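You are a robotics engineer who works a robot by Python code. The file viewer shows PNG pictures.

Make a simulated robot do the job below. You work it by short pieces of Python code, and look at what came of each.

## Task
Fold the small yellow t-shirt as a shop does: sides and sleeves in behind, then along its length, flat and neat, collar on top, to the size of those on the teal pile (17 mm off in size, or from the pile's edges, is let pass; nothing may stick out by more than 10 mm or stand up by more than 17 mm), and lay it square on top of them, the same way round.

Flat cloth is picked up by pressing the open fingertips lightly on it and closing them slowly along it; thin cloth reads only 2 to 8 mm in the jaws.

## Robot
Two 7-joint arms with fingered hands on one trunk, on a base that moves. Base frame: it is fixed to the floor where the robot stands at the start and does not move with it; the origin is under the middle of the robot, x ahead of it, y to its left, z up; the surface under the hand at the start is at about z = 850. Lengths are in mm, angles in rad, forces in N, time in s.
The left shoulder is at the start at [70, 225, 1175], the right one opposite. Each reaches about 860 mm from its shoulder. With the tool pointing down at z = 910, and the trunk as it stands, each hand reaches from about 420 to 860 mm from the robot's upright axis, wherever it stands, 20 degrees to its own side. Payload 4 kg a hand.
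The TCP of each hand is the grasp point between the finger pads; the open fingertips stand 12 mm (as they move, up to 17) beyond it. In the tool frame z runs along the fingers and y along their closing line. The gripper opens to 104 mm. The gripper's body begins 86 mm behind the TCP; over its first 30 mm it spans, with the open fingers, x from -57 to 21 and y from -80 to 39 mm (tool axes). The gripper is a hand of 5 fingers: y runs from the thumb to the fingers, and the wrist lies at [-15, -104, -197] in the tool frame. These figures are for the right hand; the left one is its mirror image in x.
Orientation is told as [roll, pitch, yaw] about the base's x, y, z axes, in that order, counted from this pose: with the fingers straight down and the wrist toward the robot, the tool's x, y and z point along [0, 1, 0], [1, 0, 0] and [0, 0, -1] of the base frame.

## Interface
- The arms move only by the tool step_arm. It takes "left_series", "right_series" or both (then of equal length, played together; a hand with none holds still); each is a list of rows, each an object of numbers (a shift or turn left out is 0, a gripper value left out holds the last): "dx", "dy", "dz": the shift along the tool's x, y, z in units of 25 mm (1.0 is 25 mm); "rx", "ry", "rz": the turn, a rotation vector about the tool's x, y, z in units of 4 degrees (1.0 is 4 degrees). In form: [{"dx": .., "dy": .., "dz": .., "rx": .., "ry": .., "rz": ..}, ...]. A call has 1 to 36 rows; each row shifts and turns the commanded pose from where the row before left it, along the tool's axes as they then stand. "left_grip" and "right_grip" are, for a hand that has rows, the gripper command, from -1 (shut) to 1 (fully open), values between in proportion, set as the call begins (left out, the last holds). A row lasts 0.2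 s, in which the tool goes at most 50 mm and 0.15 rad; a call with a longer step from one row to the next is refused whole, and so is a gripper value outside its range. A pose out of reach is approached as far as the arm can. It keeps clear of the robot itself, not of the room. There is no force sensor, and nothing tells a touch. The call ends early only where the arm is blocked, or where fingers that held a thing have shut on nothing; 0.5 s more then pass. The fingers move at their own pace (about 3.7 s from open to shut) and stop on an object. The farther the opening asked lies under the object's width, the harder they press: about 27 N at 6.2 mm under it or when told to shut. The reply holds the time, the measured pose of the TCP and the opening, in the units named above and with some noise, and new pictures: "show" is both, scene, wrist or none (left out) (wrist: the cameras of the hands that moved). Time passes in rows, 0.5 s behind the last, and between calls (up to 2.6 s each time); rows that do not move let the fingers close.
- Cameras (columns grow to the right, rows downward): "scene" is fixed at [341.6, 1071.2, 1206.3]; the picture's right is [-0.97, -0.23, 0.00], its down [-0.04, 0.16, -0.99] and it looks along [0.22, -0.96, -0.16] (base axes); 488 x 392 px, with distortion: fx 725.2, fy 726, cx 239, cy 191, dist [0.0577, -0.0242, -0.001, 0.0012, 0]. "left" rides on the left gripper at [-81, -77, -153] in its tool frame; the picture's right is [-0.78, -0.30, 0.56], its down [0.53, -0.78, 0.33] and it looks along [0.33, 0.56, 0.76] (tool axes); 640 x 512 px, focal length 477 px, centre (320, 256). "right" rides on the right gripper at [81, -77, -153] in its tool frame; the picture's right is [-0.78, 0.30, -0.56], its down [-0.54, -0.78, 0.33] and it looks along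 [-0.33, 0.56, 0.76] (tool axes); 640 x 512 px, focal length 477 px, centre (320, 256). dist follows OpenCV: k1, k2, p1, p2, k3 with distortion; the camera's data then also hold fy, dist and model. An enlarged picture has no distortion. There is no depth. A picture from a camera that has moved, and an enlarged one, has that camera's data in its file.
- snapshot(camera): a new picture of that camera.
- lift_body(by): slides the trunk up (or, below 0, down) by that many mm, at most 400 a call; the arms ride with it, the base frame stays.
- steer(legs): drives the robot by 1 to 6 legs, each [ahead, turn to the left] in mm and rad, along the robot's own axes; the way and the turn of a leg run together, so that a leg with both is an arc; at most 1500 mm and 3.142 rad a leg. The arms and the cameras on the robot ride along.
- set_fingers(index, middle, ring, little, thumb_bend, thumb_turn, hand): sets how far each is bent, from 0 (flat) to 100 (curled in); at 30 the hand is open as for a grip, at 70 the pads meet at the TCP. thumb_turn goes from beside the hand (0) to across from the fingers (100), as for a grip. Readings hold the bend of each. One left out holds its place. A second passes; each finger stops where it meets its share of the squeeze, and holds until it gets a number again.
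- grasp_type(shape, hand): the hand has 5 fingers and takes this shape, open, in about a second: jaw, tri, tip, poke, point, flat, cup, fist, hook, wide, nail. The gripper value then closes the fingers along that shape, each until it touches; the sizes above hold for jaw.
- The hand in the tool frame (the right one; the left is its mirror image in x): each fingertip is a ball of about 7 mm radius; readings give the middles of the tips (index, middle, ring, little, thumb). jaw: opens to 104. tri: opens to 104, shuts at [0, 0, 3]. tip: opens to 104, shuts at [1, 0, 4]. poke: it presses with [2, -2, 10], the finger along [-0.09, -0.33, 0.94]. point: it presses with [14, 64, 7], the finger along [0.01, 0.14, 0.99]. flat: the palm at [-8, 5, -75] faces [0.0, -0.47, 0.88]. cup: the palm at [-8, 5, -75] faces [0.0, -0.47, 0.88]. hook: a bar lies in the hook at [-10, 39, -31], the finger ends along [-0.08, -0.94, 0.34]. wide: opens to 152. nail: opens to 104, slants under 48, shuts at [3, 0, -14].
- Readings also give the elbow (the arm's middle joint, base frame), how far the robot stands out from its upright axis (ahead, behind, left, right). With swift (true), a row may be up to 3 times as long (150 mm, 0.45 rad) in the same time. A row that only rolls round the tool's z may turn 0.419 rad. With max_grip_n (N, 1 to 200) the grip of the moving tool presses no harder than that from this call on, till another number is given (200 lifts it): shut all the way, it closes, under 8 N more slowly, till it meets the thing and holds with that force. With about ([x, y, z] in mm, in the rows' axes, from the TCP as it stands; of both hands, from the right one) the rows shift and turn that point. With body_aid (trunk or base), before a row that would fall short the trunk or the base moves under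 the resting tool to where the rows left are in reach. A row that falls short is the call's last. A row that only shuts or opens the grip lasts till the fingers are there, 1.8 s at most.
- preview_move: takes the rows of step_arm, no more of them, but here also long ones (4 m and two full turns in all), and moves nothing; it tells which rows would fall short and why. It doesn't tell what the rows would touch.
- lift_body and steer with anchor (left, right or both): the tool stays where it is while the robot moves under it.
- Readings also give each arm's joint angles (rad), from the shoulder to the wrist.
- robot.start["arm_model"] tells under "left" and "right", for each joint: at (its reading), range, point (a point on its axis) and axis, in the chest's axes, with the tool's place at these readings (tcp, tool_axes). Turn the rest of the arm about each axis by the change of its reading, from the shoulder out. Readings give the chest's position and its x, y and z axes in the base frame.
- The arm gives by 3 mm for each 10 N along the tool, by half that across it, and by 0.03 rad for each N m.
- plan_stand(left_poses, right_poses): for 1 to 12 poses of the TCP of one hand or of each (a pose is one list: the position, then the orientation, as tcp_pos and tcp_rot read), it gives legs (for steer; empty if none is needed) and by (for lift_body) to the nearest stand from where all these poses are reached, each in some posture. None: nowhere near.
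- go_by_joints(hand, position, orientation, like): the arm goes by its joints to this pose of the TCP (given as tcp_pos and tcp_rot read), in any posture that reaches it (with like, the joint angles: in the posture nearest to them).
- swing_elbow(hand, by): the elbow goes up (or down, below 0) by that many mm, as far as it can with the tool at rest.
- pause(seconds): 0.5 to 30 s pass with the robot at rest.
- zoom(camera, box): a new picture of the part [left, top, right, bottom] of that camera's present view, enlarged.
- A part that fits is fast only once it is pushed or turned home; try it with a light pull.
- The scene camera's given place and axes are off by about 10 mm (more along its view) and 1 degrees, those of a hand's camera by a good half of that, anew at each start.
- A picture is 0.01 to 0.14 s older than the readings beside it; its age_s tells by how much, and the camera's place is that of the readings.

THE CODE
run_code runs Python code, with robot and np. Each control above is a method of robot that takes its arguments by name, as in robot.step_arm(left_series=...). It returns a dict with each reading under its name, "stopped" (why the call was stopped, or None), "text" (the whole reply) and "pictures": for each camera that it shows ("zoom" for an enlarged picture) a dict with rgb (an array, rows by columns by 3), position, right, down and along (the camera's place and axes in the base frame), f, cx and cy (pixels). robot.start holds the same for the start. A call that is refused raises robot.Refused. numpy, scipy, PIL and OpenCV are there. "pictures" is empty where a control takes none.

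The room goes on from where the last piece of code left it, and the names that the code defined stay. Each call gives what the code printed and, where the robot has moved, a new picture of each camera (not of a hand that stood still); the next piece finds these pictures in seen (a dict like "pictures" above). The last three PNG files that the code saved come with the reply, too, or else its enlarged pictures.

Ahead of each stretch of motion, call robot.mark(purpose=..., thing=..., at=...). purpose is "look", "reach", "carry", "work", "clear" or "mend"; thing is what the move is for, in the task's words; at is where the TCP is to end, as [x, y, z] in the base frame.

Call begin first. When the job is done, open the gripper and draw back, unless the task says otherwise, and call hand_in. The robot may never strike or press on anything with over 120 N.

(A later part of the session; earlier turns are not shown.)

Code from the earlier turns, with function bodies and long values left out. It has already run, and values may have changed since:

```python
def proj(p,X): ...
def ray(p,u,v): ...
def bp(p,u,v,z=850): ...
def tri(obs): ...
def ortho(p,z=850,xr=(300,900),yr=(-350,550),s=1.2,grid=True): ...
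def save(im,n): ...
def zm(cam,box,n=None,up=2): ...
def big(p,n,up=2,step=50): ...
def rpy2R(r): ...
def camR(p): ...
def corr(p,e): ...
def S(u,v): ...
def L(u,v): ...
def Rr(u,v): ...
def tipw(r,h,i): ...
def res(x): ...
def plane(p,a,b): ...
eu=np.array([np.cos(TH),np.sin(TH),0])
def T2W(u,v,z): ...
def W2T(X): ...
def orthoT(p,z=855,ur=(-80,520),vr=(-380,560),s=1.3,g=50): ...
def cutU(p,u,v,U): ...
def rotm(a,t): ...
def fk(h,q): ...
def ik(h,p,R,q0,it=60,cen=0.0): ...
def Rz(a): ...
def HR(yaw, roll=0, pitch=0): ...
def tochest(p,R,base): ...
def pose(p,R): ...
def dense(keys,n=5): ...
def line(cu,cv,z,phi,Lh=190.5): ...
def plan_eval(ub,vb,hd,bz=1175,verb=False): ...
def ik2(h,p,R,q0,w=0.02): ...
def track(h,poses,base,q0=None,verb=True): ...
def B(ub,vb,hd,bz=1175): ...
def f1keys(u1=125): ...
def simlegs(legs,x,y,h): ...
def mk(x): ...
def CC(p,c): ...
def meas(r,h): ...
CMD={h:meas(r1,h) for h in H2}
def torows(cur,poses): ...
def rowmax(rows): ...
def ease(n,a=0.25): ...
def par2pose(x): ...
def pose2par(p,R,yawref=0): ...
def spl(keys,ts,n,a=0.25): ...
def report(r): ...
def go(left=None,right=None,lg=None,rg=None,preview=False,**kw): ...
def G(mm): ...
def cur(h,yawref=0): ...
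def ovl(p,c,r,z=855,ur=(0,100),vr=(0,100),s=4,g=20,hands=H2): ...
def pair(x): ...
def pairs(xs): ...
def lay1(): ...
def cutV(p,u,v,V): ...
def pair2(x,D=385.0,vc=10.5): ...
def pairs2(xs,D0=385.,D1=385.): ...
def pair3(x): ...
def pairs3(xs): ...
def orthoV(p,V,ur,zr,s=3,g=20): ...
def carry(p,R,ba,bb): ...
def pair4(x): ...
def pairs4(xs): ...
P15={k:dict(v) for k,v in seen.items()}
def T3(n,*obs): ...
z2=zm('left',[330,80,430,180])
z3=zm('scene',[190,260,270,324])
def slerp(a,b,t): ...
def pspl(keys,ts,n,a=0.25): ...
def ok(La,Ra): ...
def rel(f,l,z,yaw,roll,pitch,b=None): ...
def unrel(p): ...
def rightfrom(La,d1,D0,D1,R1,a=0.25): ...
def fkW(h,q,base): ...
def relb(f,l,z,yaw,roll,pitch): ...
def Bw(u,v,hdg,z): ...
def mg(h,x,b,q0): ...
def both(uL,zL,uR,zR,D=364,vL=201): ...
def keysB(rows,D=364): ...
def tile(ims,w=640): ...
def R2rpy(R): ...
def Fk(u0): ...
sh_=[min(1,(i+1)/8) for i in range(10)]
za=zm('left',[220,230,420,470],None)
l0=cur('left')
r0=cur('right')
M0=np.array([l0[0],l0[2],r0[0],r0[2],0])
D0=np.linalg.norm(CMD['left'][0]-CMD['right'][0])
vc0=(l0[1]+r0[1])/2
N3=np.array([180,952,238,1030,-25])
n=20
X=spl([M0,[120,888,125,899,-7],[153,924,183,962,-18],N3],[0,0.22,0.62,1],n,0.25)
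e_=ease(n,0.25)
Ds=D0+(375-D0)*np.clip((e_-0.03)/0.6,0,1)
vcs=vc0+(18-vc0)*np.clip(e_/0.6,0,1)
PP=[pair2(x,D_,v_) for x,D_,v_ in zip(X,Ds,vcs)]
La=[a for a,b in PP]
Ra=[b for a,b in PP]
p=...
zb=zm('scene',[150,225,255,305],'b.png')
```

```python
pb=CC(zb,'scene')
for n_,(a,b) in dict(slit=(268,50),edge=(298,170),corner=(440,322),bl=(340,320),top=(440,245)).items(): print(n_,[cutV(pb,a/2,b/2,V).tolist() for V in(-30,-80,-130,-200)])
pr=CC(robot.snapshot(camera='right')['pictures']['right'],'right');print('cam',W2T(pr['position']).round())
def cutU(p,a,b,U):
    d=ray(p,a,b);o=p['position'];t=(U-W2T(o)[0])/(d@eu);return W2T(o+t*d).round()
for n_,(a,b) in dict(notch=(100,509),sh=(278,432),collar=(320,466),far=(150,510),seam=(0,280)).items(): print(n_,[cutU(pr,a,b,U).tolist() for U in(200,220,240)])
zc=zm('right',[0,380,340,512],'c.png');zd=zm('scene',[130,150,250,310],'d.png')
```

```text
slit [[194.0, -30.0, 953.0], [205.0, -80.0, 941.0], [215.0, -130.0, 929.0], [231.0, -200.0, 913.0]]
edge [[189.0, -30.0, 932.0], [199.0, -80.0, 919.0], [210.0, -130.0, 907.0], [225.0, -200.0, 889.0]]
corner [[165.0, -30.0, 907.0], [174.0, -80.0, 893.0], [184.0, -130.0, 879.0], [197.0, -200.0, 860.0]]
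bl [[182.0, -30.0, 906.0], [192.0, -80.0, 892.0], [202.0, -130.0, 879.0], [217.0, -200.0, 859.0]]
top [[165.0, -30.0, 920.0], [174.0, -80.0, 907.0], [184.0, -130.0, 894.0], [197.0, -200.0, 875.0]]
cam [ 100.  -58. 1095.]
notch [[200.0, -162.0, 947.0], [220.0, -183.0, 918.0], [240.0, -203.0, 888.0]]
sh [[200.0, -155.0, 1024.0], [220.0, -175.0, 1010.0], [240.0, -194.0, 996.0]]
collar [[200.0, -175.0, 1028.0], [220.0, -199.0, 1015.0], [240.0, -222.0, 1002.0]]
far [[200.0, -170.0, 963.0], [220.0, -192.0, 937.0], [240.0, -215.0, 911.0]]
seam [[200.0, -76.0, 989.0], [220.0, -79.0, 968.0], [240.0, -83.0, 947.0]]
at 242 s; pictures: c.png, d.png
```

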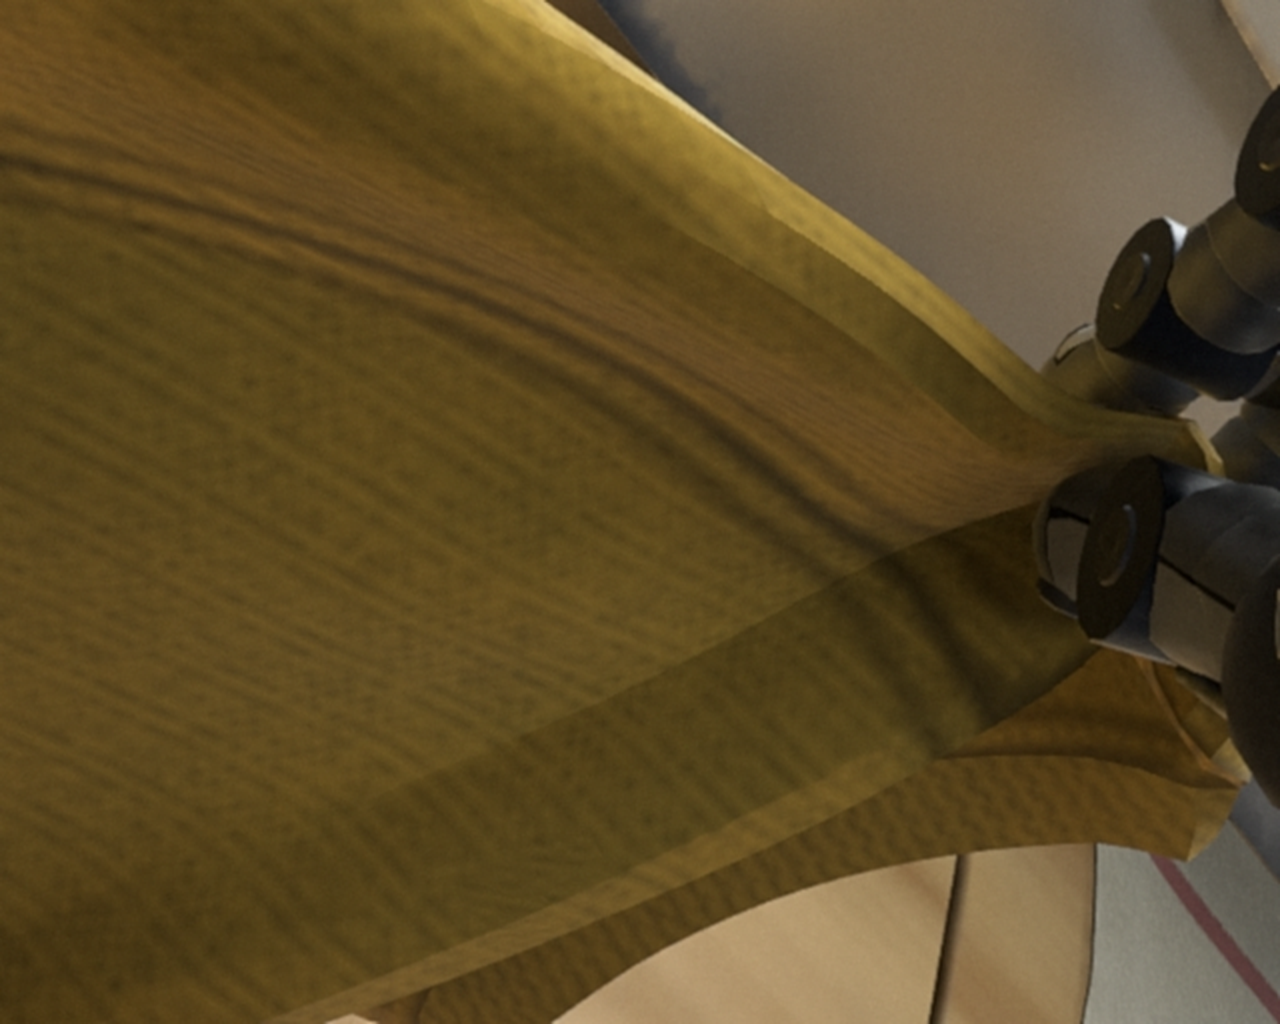

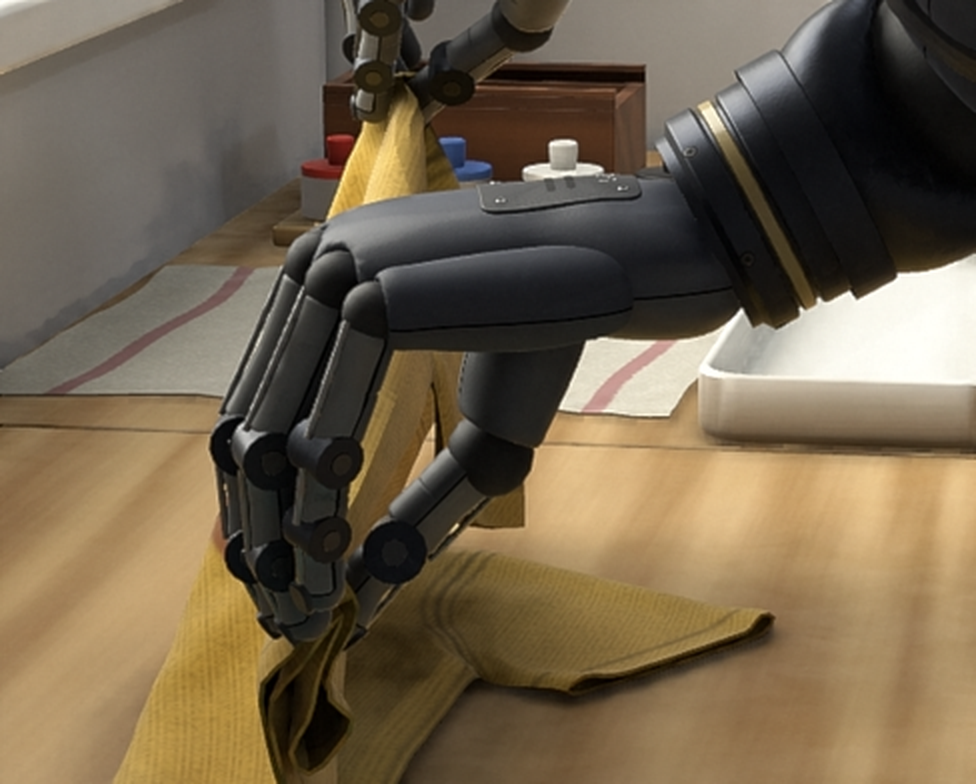

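```python
N4=np.array([232,1008,243,1026,-27])
X=spl([N3,N4],[0,1],9,0.3);PP=[pair2(x,375,18) for x in X];La=[a for a,b in PP];Ra=[b for a,b in PP]
if ok(La,Ra):
    r=go(La,Ra);z_=zm('scene',[50,170,290,380],'z.png');p=CC(z_,'scene')
```

```text
left 9 [12.122  0.033]
right 9 [1.569 0.033]
t 243.8 stopped None
left meas [ 231.7  205.1 1007.5    3.5    8.5  -28.8] meas-cmd [-0.3 -0.2 -0.5  0.3 -0.4  0.1] open 0.0 q [1.75, 0.45, -2.11, 1.8, 0.4, -1.31, 1.85]
right meas [ 243.3 -168.9 1023.6    3.6  -15.3  -28.6] meas-cmd [ 0.3  0.3 -2.4  0.4 -0.2  0.3] open 0.0 q [1.71, 0.84, -2.02, 1.86, 0.26, -1.07, 1.52]
at 244 s; pictures: scene, right, left, z.png
```

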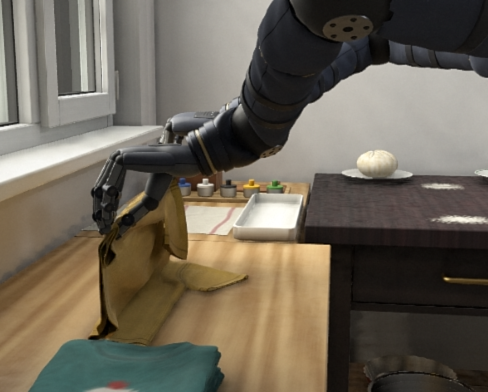

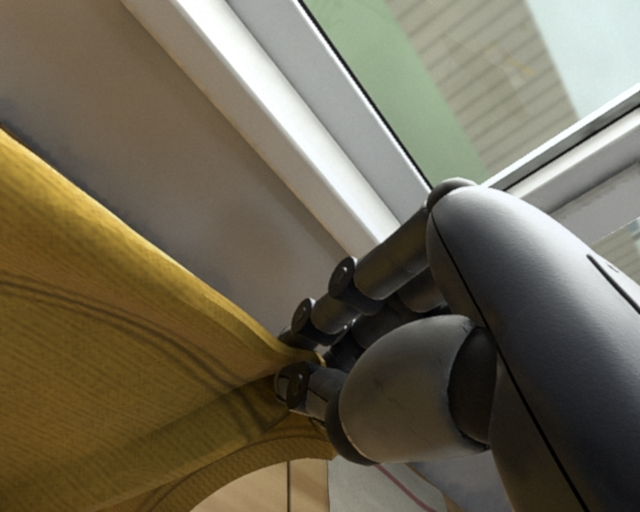

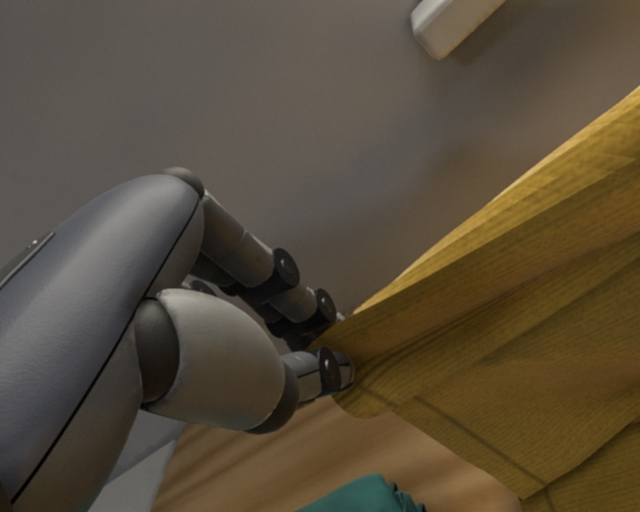

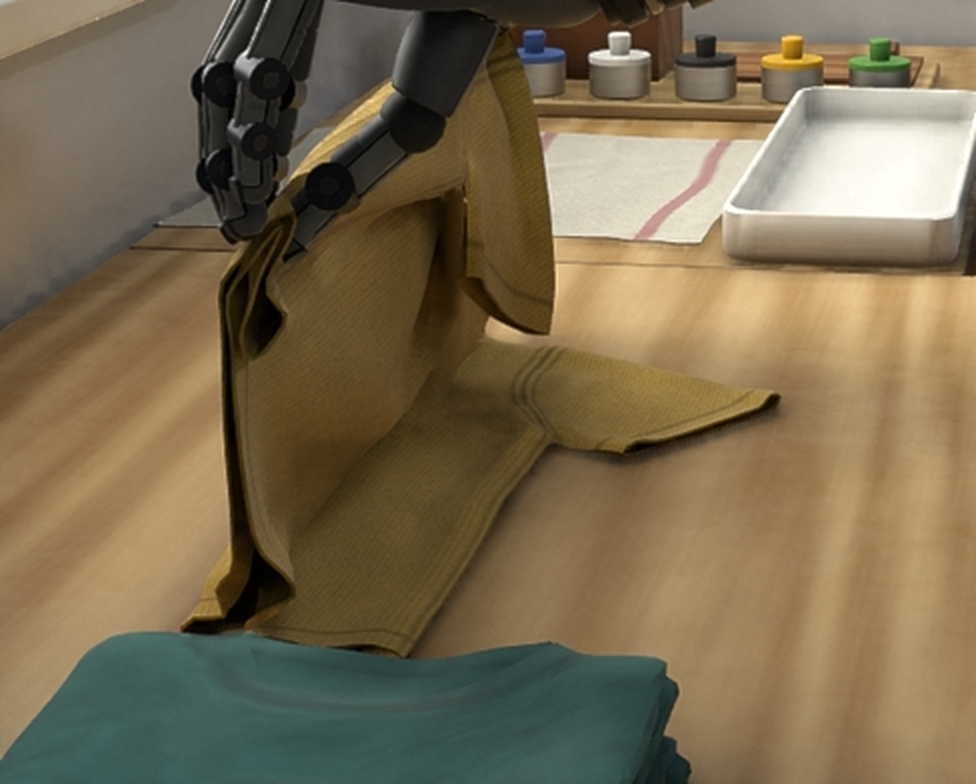

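```python
for n_,(a,b) in dict(tip=(548,333),low=(468,283),armpit=(465,185),root=(487,340),bulge=(553,250)).items(): print(n_,[cutV(p,a/2,b/2,V).tolist() for V in(-30,-80,-115,-150,-190)])
print('hem far fold',cutV(p,183/2,628/2,215),'belly',cutV(p,295/2,590/2,220))
print(proj(p,CMD['right'][0])*2)
zb=zm('scene',[140,185,215,290],'b.png')
```

```text
tip [[182.0, -30.0, 903.0], [193.0, -80.0, 889.0], [200.0, -115.0, 880.0], [207.0, -150.0, 870.0], [215.0, -190.0, 859.0]]
low [[216.0, -30.0, 924.0], [228.0, -80.0, 911.0], [237.0, -115.0, 902.0], [245.0, -150.0, 892.0], [254.0, -190.0, 882.0]]
armpit [[217.0, -30.0, 966.0], [229.0, -80.0, 955.0], [237.0, -115.0, 947.0], [246.0, -150.0, 939.0], [255.0, -190.0, 930.0]]
root [[209.0, -30.0, 899.0], [220.0, -80.0, 885.0], [228.0, -115.0, 875.0], [236.0, -150.0, 865.0], [245.0, -190.0, 854.0]]
bulge [[180.0, -30.0, 939.0], [190.0, -80.0, 927.0], [197.0, -115.0, 918.0], [204.0, -150.0, 910.0], [212.0, -190.0, 900.0]]
hem far fold [259. 215. 864.] belly [218. 220. 881.]
[[477.00756699  -5.87996256]]
at 244 s; pictures: b.png
```

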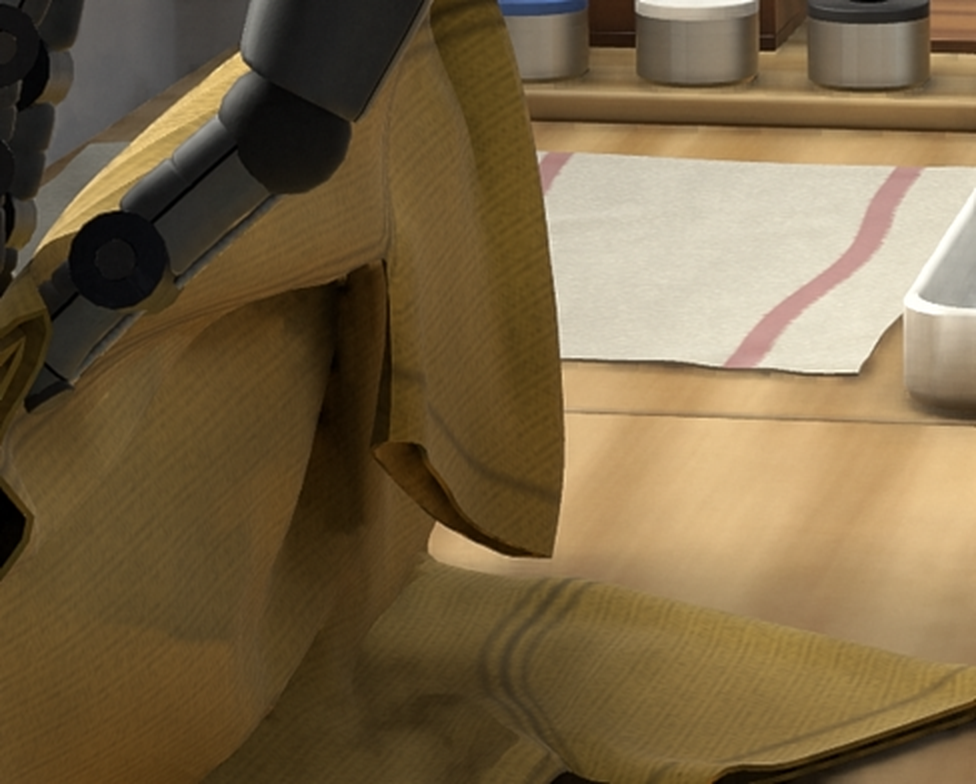

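```python
KX=[N4]+[np.array(x,float) for x in[(241,1001,264,1009,-27),(235,992,260,995,-27),(212,978,228,982,-27),(182,952,188,956,-27)]]
X=spl(KX,[0,0.22,0.38,0.64,1],14,0.22);PP=[pair2(x,375,18) for x in X];La=[a for a,b in PP];Ra=[b for a,b in PP]
if ok(La,Ra):
    r=go(La,Ra);z_=zm('scene',[80,190,290,380],'z.png');p=CC(z_,'scene')
```

```text
left 14 [10.354  0.016]
right 14 [14.196  0.016]
t 247.5 stopped None
left meas [181.8 204.8 951.2   1.2  11.3 -29. ] meas-cmd [-0.2 -0.7 -0.8 -0.1 -0.   0. ] open 0.0 q [1.64, 0.43, -2.19, 1.9, 0.25, -1.44, 1.96]
right meas [ 187.3 -169.1  954.     1.3  -12.5  -28.9] meas-cmd [-0.7  0.4 -2.   0.   0.2  0.1] open 0.0 q [1.52, 0.9, -2.05, 1.97, 0.02, -1.17, 1.71]
at 248 s; pictures: scene, right, left, z.png
```

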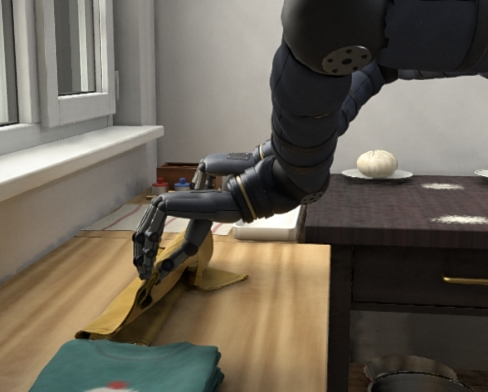

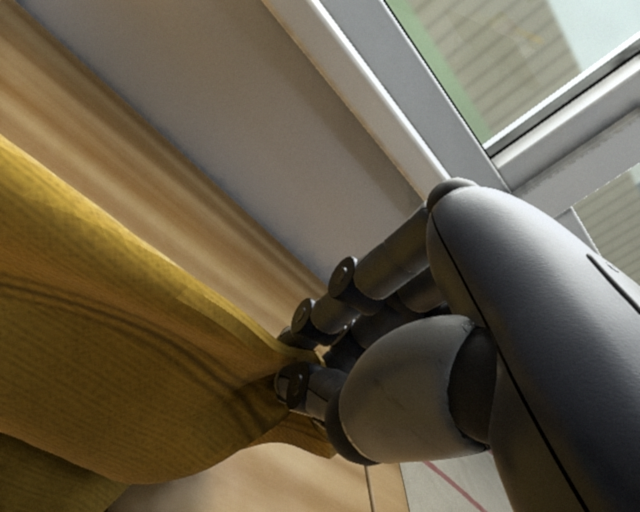

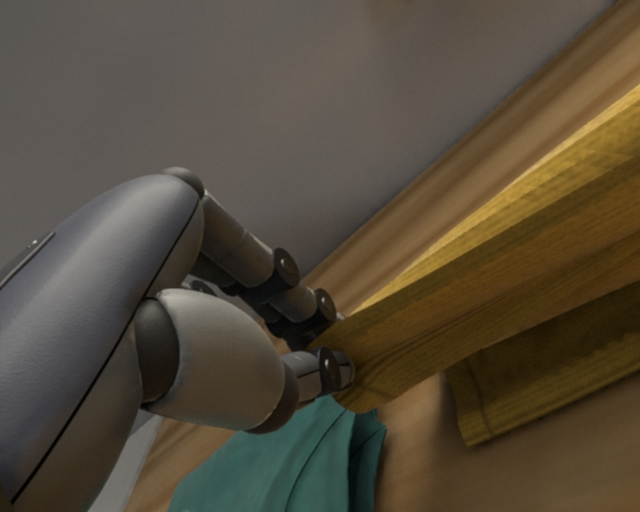

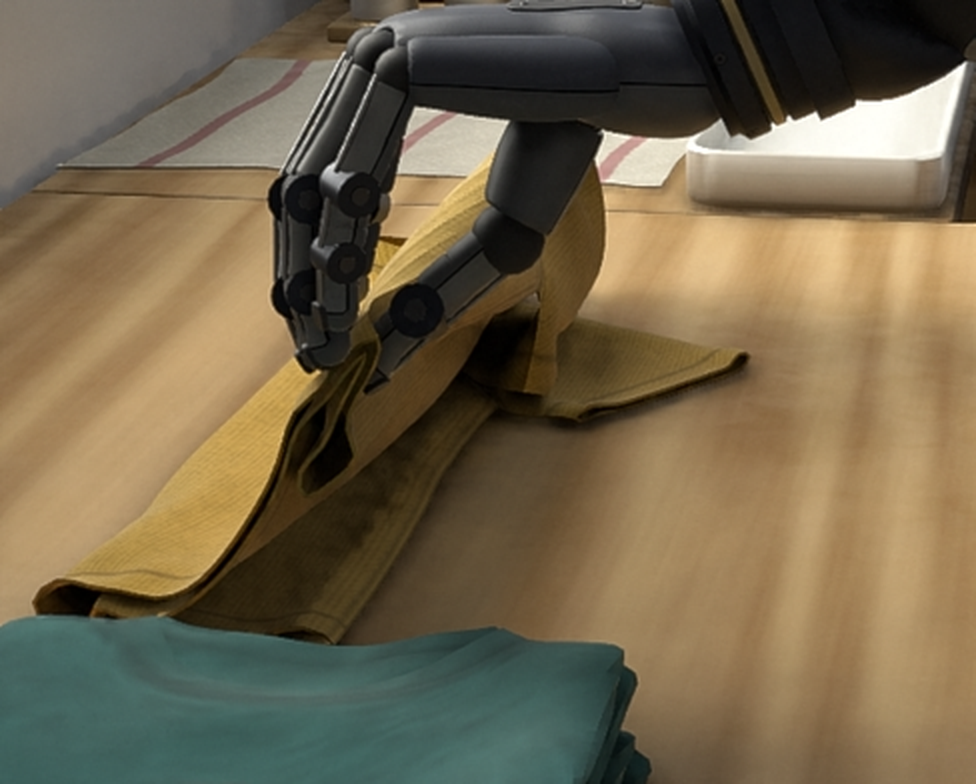

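```python
print('hem far fold',cutV(p,35/2,603/2,218),'flap edge',W2T(bp(p,337/2,642/2,853)).round(),'far tip',W2T(bp(p,748/2,357/2,853)).round(),'low corner',cutV(p,550/2,392/2,-30),'hem flap',cutV(p,310/2,492/2,215),'sleeve bulge',cutV(p,606/2,230/2,-165))
KX=[KX[-1]]+[np.array(x,float) for x in[(150,921,150,925,-27),(122,896,118,898,-27)]]
X=spl(KX,[0,0.54,1],9,0.28);PP=[pair2(x,375,18) for x in X];La=[a for a,b in PP];Ra=[b for a,b in PP]
if ok(La,Ra):
    r=go(La,Ra);z_=zm('scene',[70,200,290,385],'z.png');p=CC(z_,'scene')
```

```text
hem far fold [275. 218. 867.] flap edge [185. 202. 853.] far tip [  95. -117.  853.] low corner [161. -30. 862.] hem flap [189. 215. 905.] sleeve bulge [ 161. -165.  892.]
left 9 [12.533  0.005]
right 9 [13.843  0.005]
t 250.5 stopped None
left meas [122.1 204.9 895.7  -0.7  11.8 -29. ] meas-cmd [ 0.1 -0.6 -0.3 -0.3  0.2  0. ] open 0.0 q [1.46, 0.45, -2.21, 1.99, 0.07, -1.58, 2.01]
right meas [ 117.1 -168.9  896.6   -0.3  -12.4  -28.9] meas-cmd [-0.9  0.6 -1.4  0.2 -0.   0.1] open 0.0 q [1.35, 0.93, -2.1, 2.09, -0.19, -1.34, 1.84]
at 251 s; pictures: scene, right, left, z.png
```

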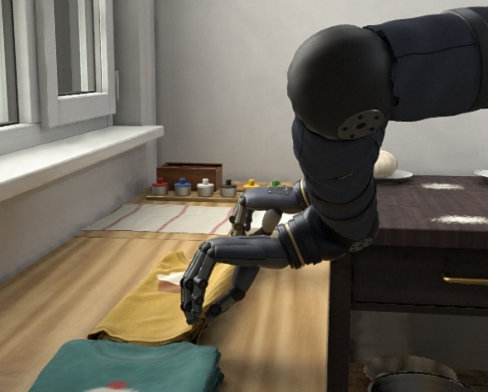

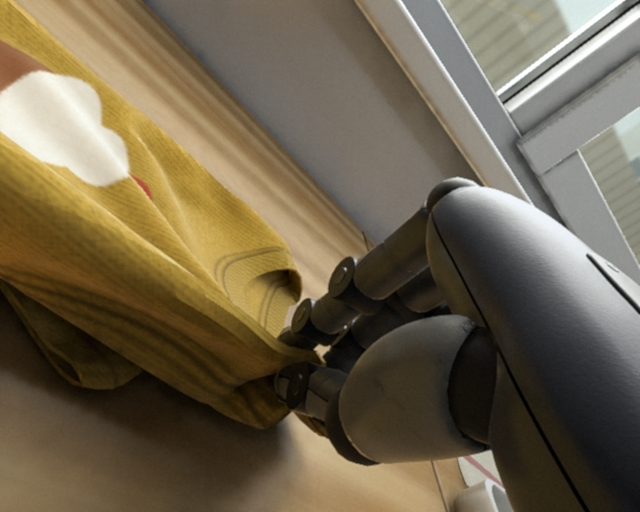

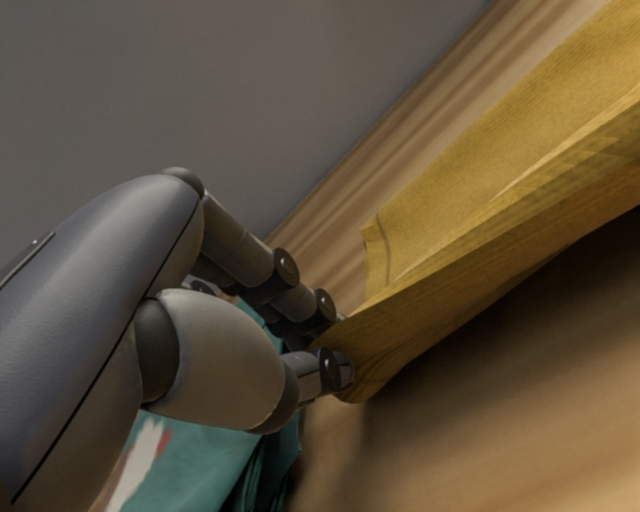

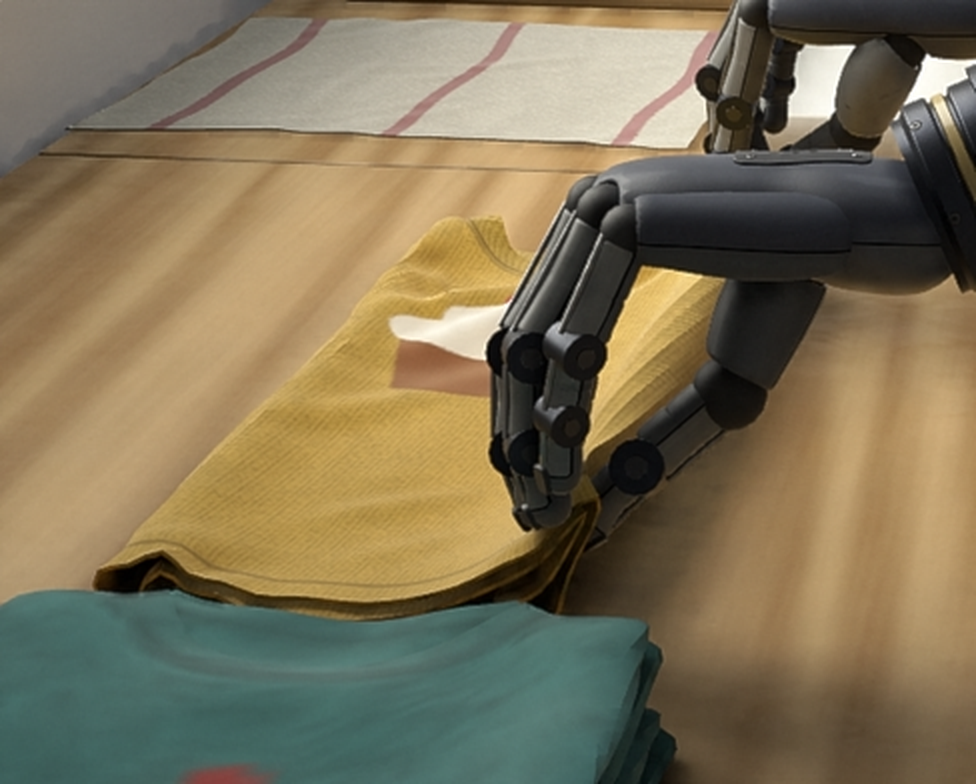

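```python
KX=[KX[-1]]+[np.array(x,float) for x in[(94,872,88,873,-28)]]
X=spl(KX,[0,1],7,0.3);PP=[pair2(x,375,18) for x in X];La=[a for a,b in PP];Ra=[b for a,b in PP]
if ok(La,Ra):
    r=go(La,Ra);z_=zm('scene',[70,200,290,385],'z.png');p=CC(z_,'scene')
    pl=robot.snapshot(camera='left')['pictures']['left'];pr=robot.snapshot(camera='right')['pictures']['right']
    a=ovl(pr,'right',r,z=862,ur=(40,300),vr=(-240,250),s=1.9,g=20);b=ovl(pl,'left',r,z=862,ur=(40,300),vr=(-240,250),s=1.9,g=20);c=orthoT(p,z=862,ur=(40,300),vr=(-240,250),s=1.9,g=20)
    k=int(230*1.9);b[:,k:]=a[:,k:];save(np.vstack([b,c]),'a.png')
```

```text
left 7 [7.519 0.004]
right 7 [7.962 0.004]
t 252.3 stopped None
left meas [ 93.3 204.6 871.7  -0.7  11.9 -29.8] meas-cmd [-0.7 -0.9 -0.3  0.2  0.1  0.2] open 0.0 q [1.35, 0.45, -2.21, 2.0, -0.04, -1.67, 2.01]
right meas [  87.3 -169.2  872.    -0.8  -12.3  -29.5] meas-cmd [-0.7  0.3 -1.  -0.  -0.1  0.5] open 0.0 q [1.27, 0.92, -2.15, 2.11, -0.28, -1.42, 1.91]
at 253 s; pictures: scene, right, left, z.png, a.png
```

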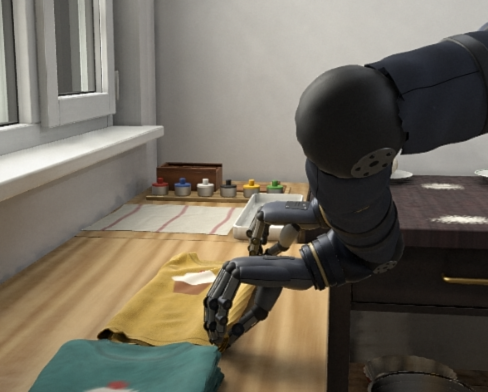

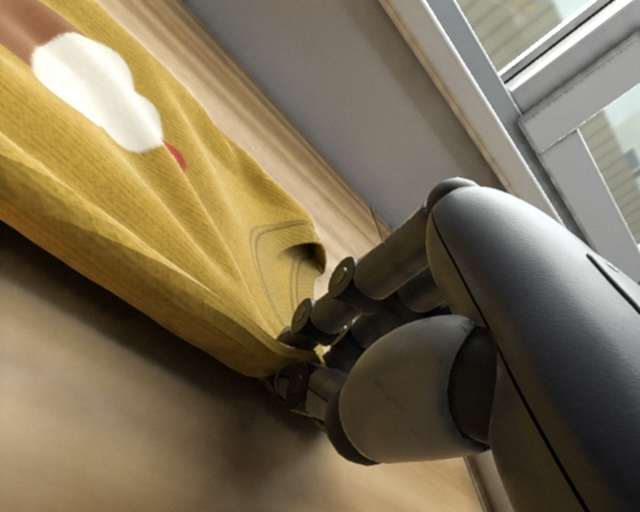

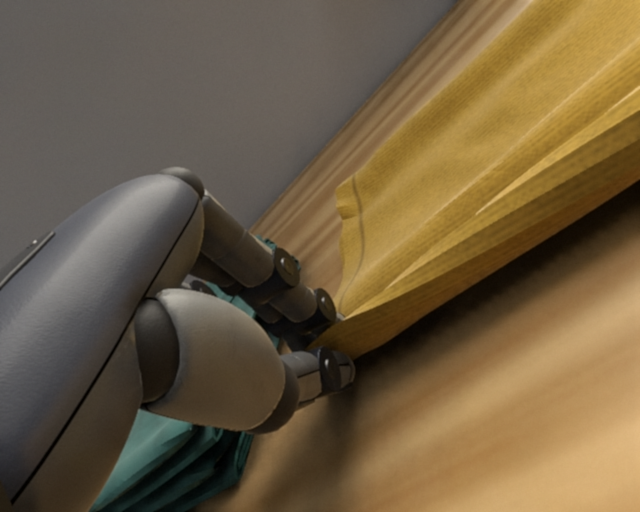

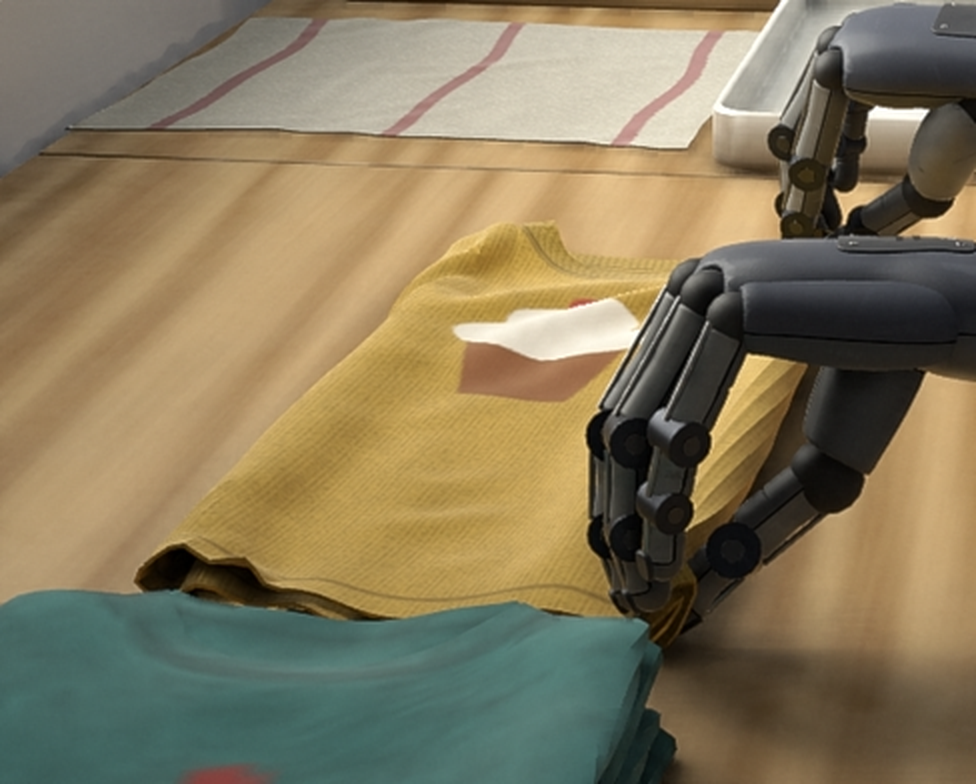

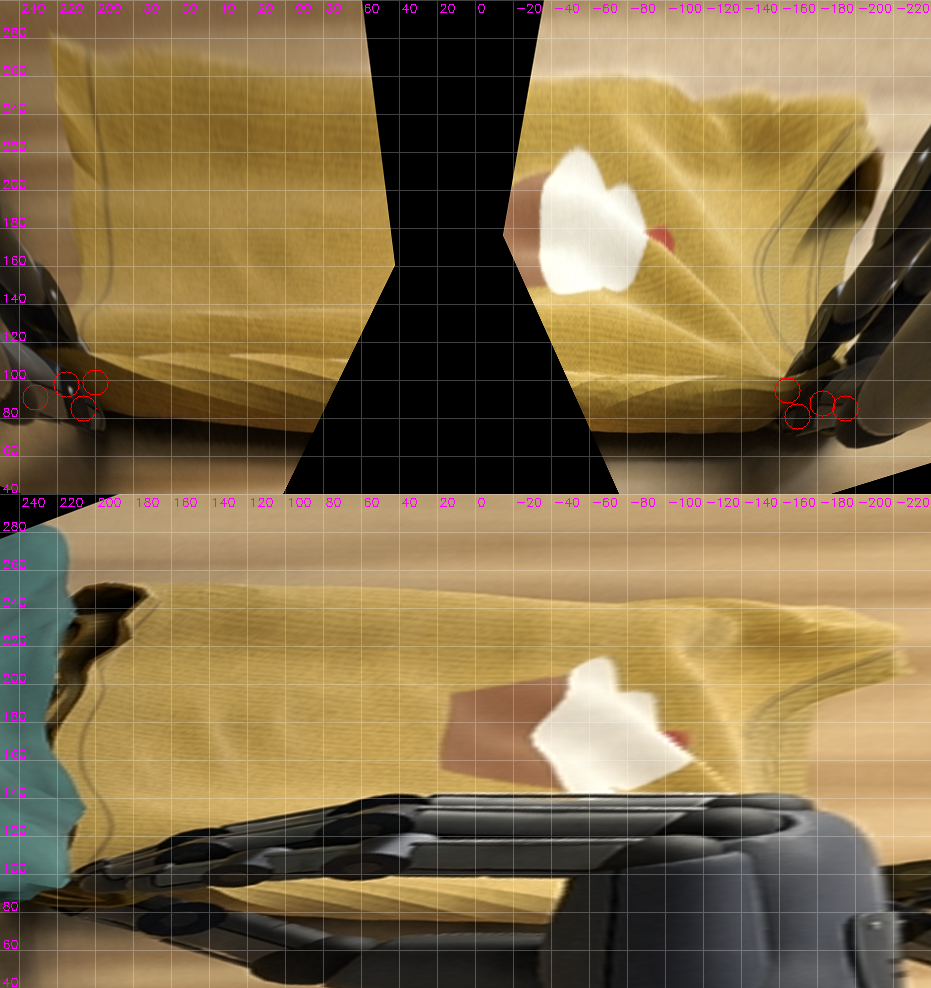

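```python
l0=cur('left');r0=cur('right')
La=[l0+[0,0,min(4,i+1),0,0,0] for i in range(8)];Ra=[r0+[0,0,min(4,i+1),0,0,0] for i in range(8)]
La+=list(spl([La[-1],l0+[-19,0,22,0,0,3],l0+[-18,-4,65,0,0,13],[125,180,1000,0,12,12]],[0,0.25,0.52,1],14,0.25))
Ra+=list(spl([Ra[-1],r0+[-19,-2,22,0,0,3],r0+[-18,-2,65,0,0,13],[125,-150,1000,0,-12,12]],[0,0.25,0.52,1],14,0.25))
if ok(La,Ra):
    robot.mark(purpose='clear',thing='yellow t-shirt: let go of the near side fold',at=T2W(125,180,1000).tolist())
    r=go(La,Ra,G(48),G(48));z_=zm('scene',[70,210,290,385],'z.png');p=CC(z_,'scene')
    pl=robot.snapshot(camera='left')['pictures']['left'];pr=robot.snapshot(camera='right')['pictures']['right']
    a=orthoT(CC(pr,'right'),z=862,ur=(40,290),vr=(-240,260),s=1.9,g=20);b=orthoT(CC(pl,'left'),z=862,ur=(40,290),vr=(-240,260),s=1.9,g=20);c=orthoT(p,z=862,ur=(40,290),vr=(-240,260),s=1.9,g=20)
    save(np.vstack([b,a,c]),'a.png')
```

```text
left 22 [17.971  0.107]
right 22 [19.101  0.107]
t 258.5 stopped None
left meas [124.4 179.5 999.9  -0.1  12.   12. ] meas-cmd [-0.6 -0.5 -0.1 -0.1 -0.  -0. ] open 49.0 q [1.68, 0.46, -1.78, 1.74, 1.16, -1.44, 1.24]
right meas [ 125.2 -150.1  998.6    0.1  -11.7   12.2] meas-cmd [ 0.2 -0.1 -1.4  0.1  0.3  0.2] open 49.0 q [1.77, 0.82, -1.9, 1.85, 1.17, -1.29, 1.03]
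at 259 s; pictures: scene, right, left, z.png, a.png
```

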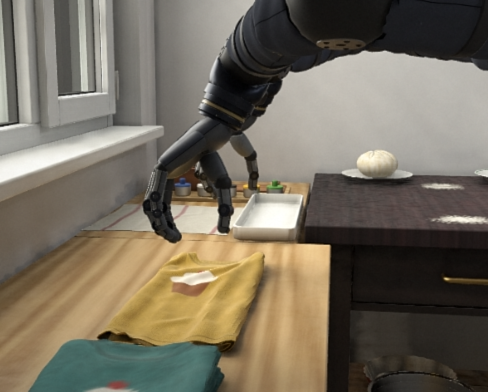

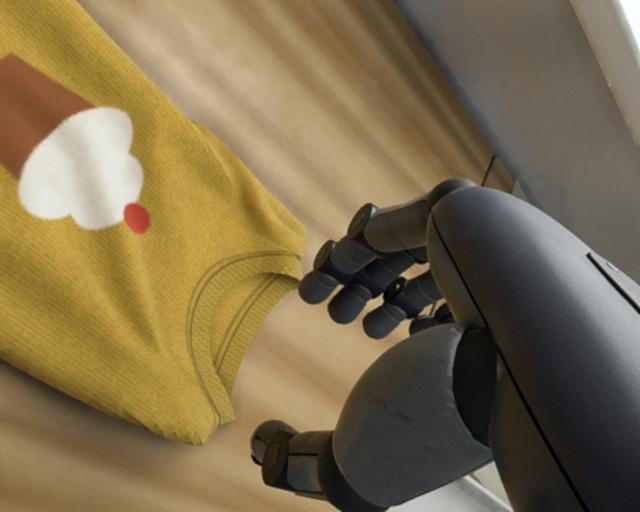

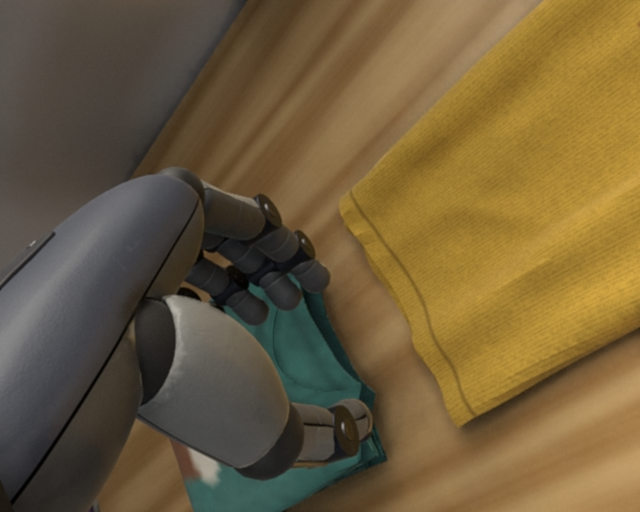

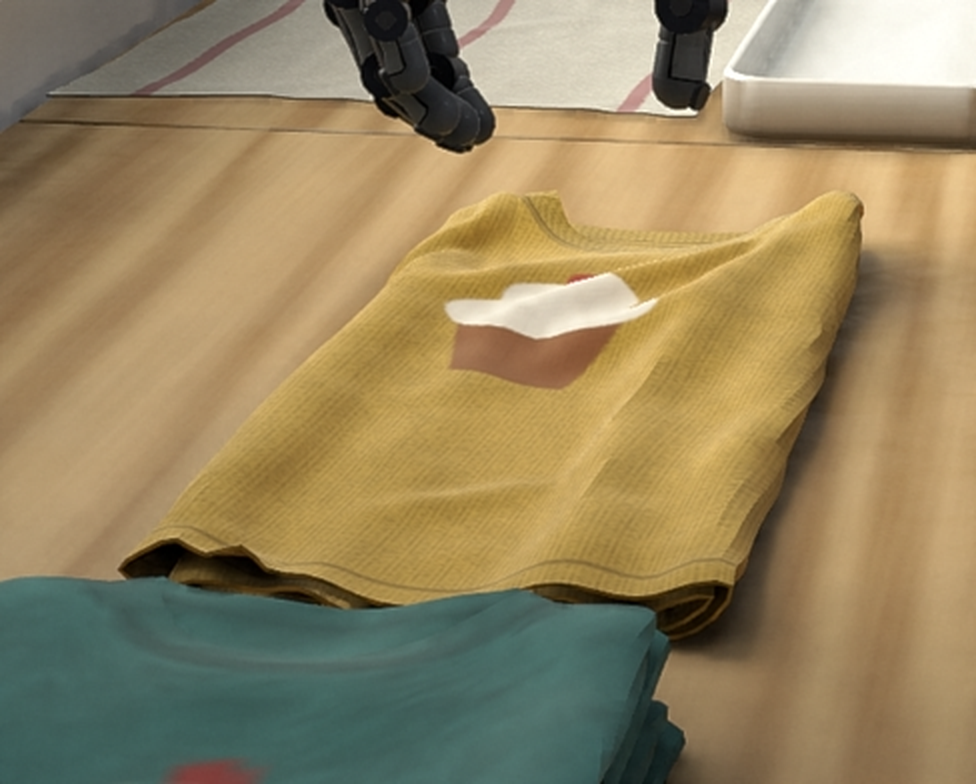

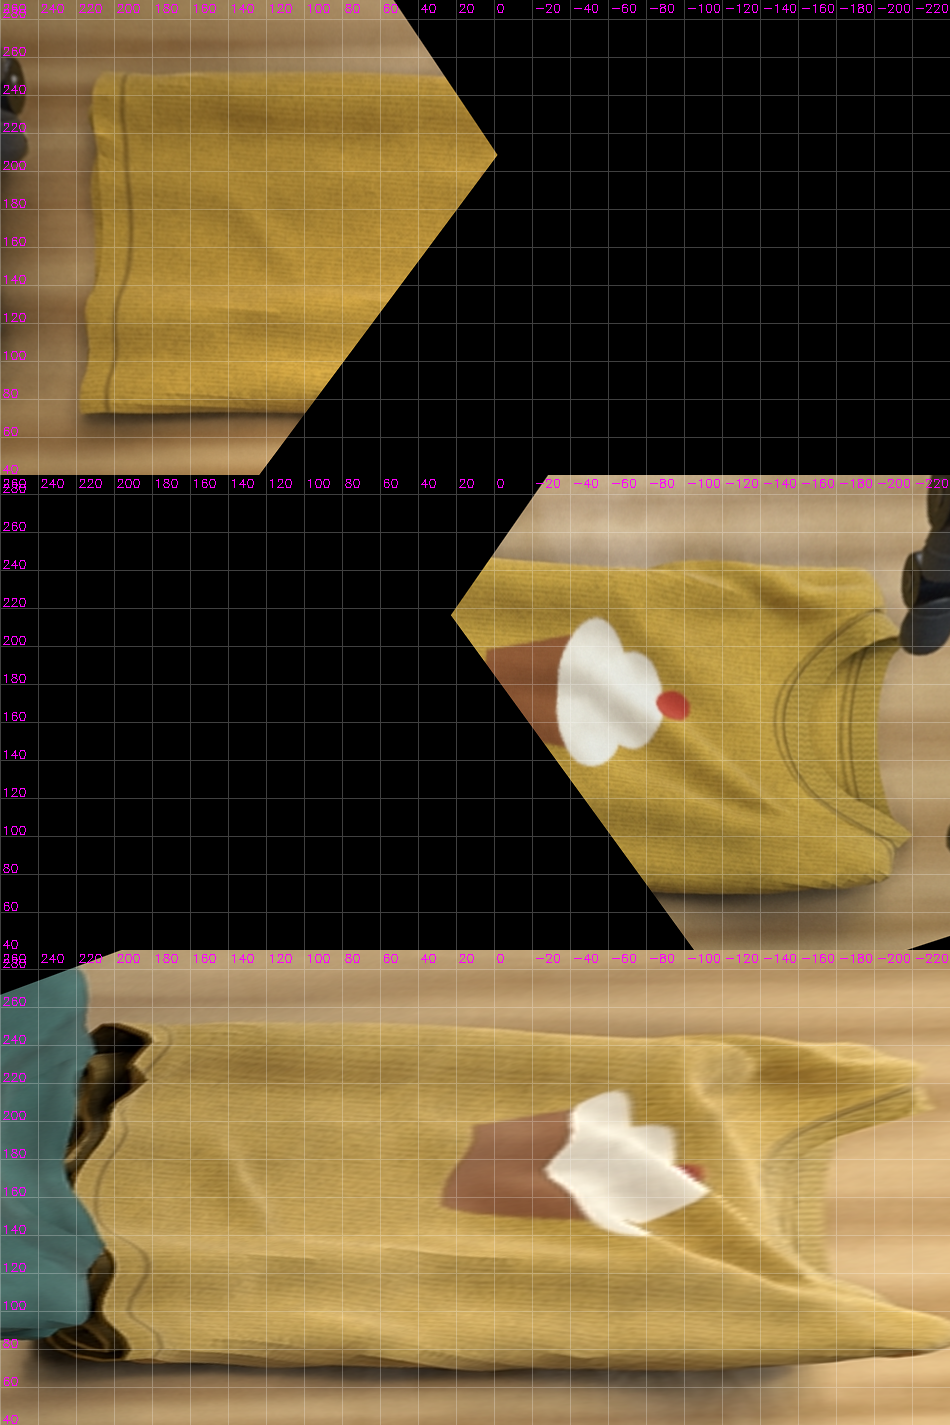

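```python
Pn={'left':pl,'right':pr,'scene':z_}
zA=zm('scene',[205,240,285,304],'b.png');zB=zm('scene',[150,235,230,299],None)
print('near sh',cutV(p,845/2,192/2,-190),'far sh',cutV(p,505/2,195/2,-185),'hem near top',cutV(p,725/2,582/2,215),'hem far top',cutV(p,180/2,542/2,208))
save(tile([P15['scene']['rgb'],zd['rgb'],z2['rgb'],z3['rgb'],P15['left']['rgb'],P15['right']['rgb']]),'a.png')
```

```text
near sh [  81. -190.  876.] far sh [ 218. -185.  871.] hem near top [ 74. 215. 871.] hem far top [232. 208. 872.]
at 259 s; pictures: b.png, a.png
```

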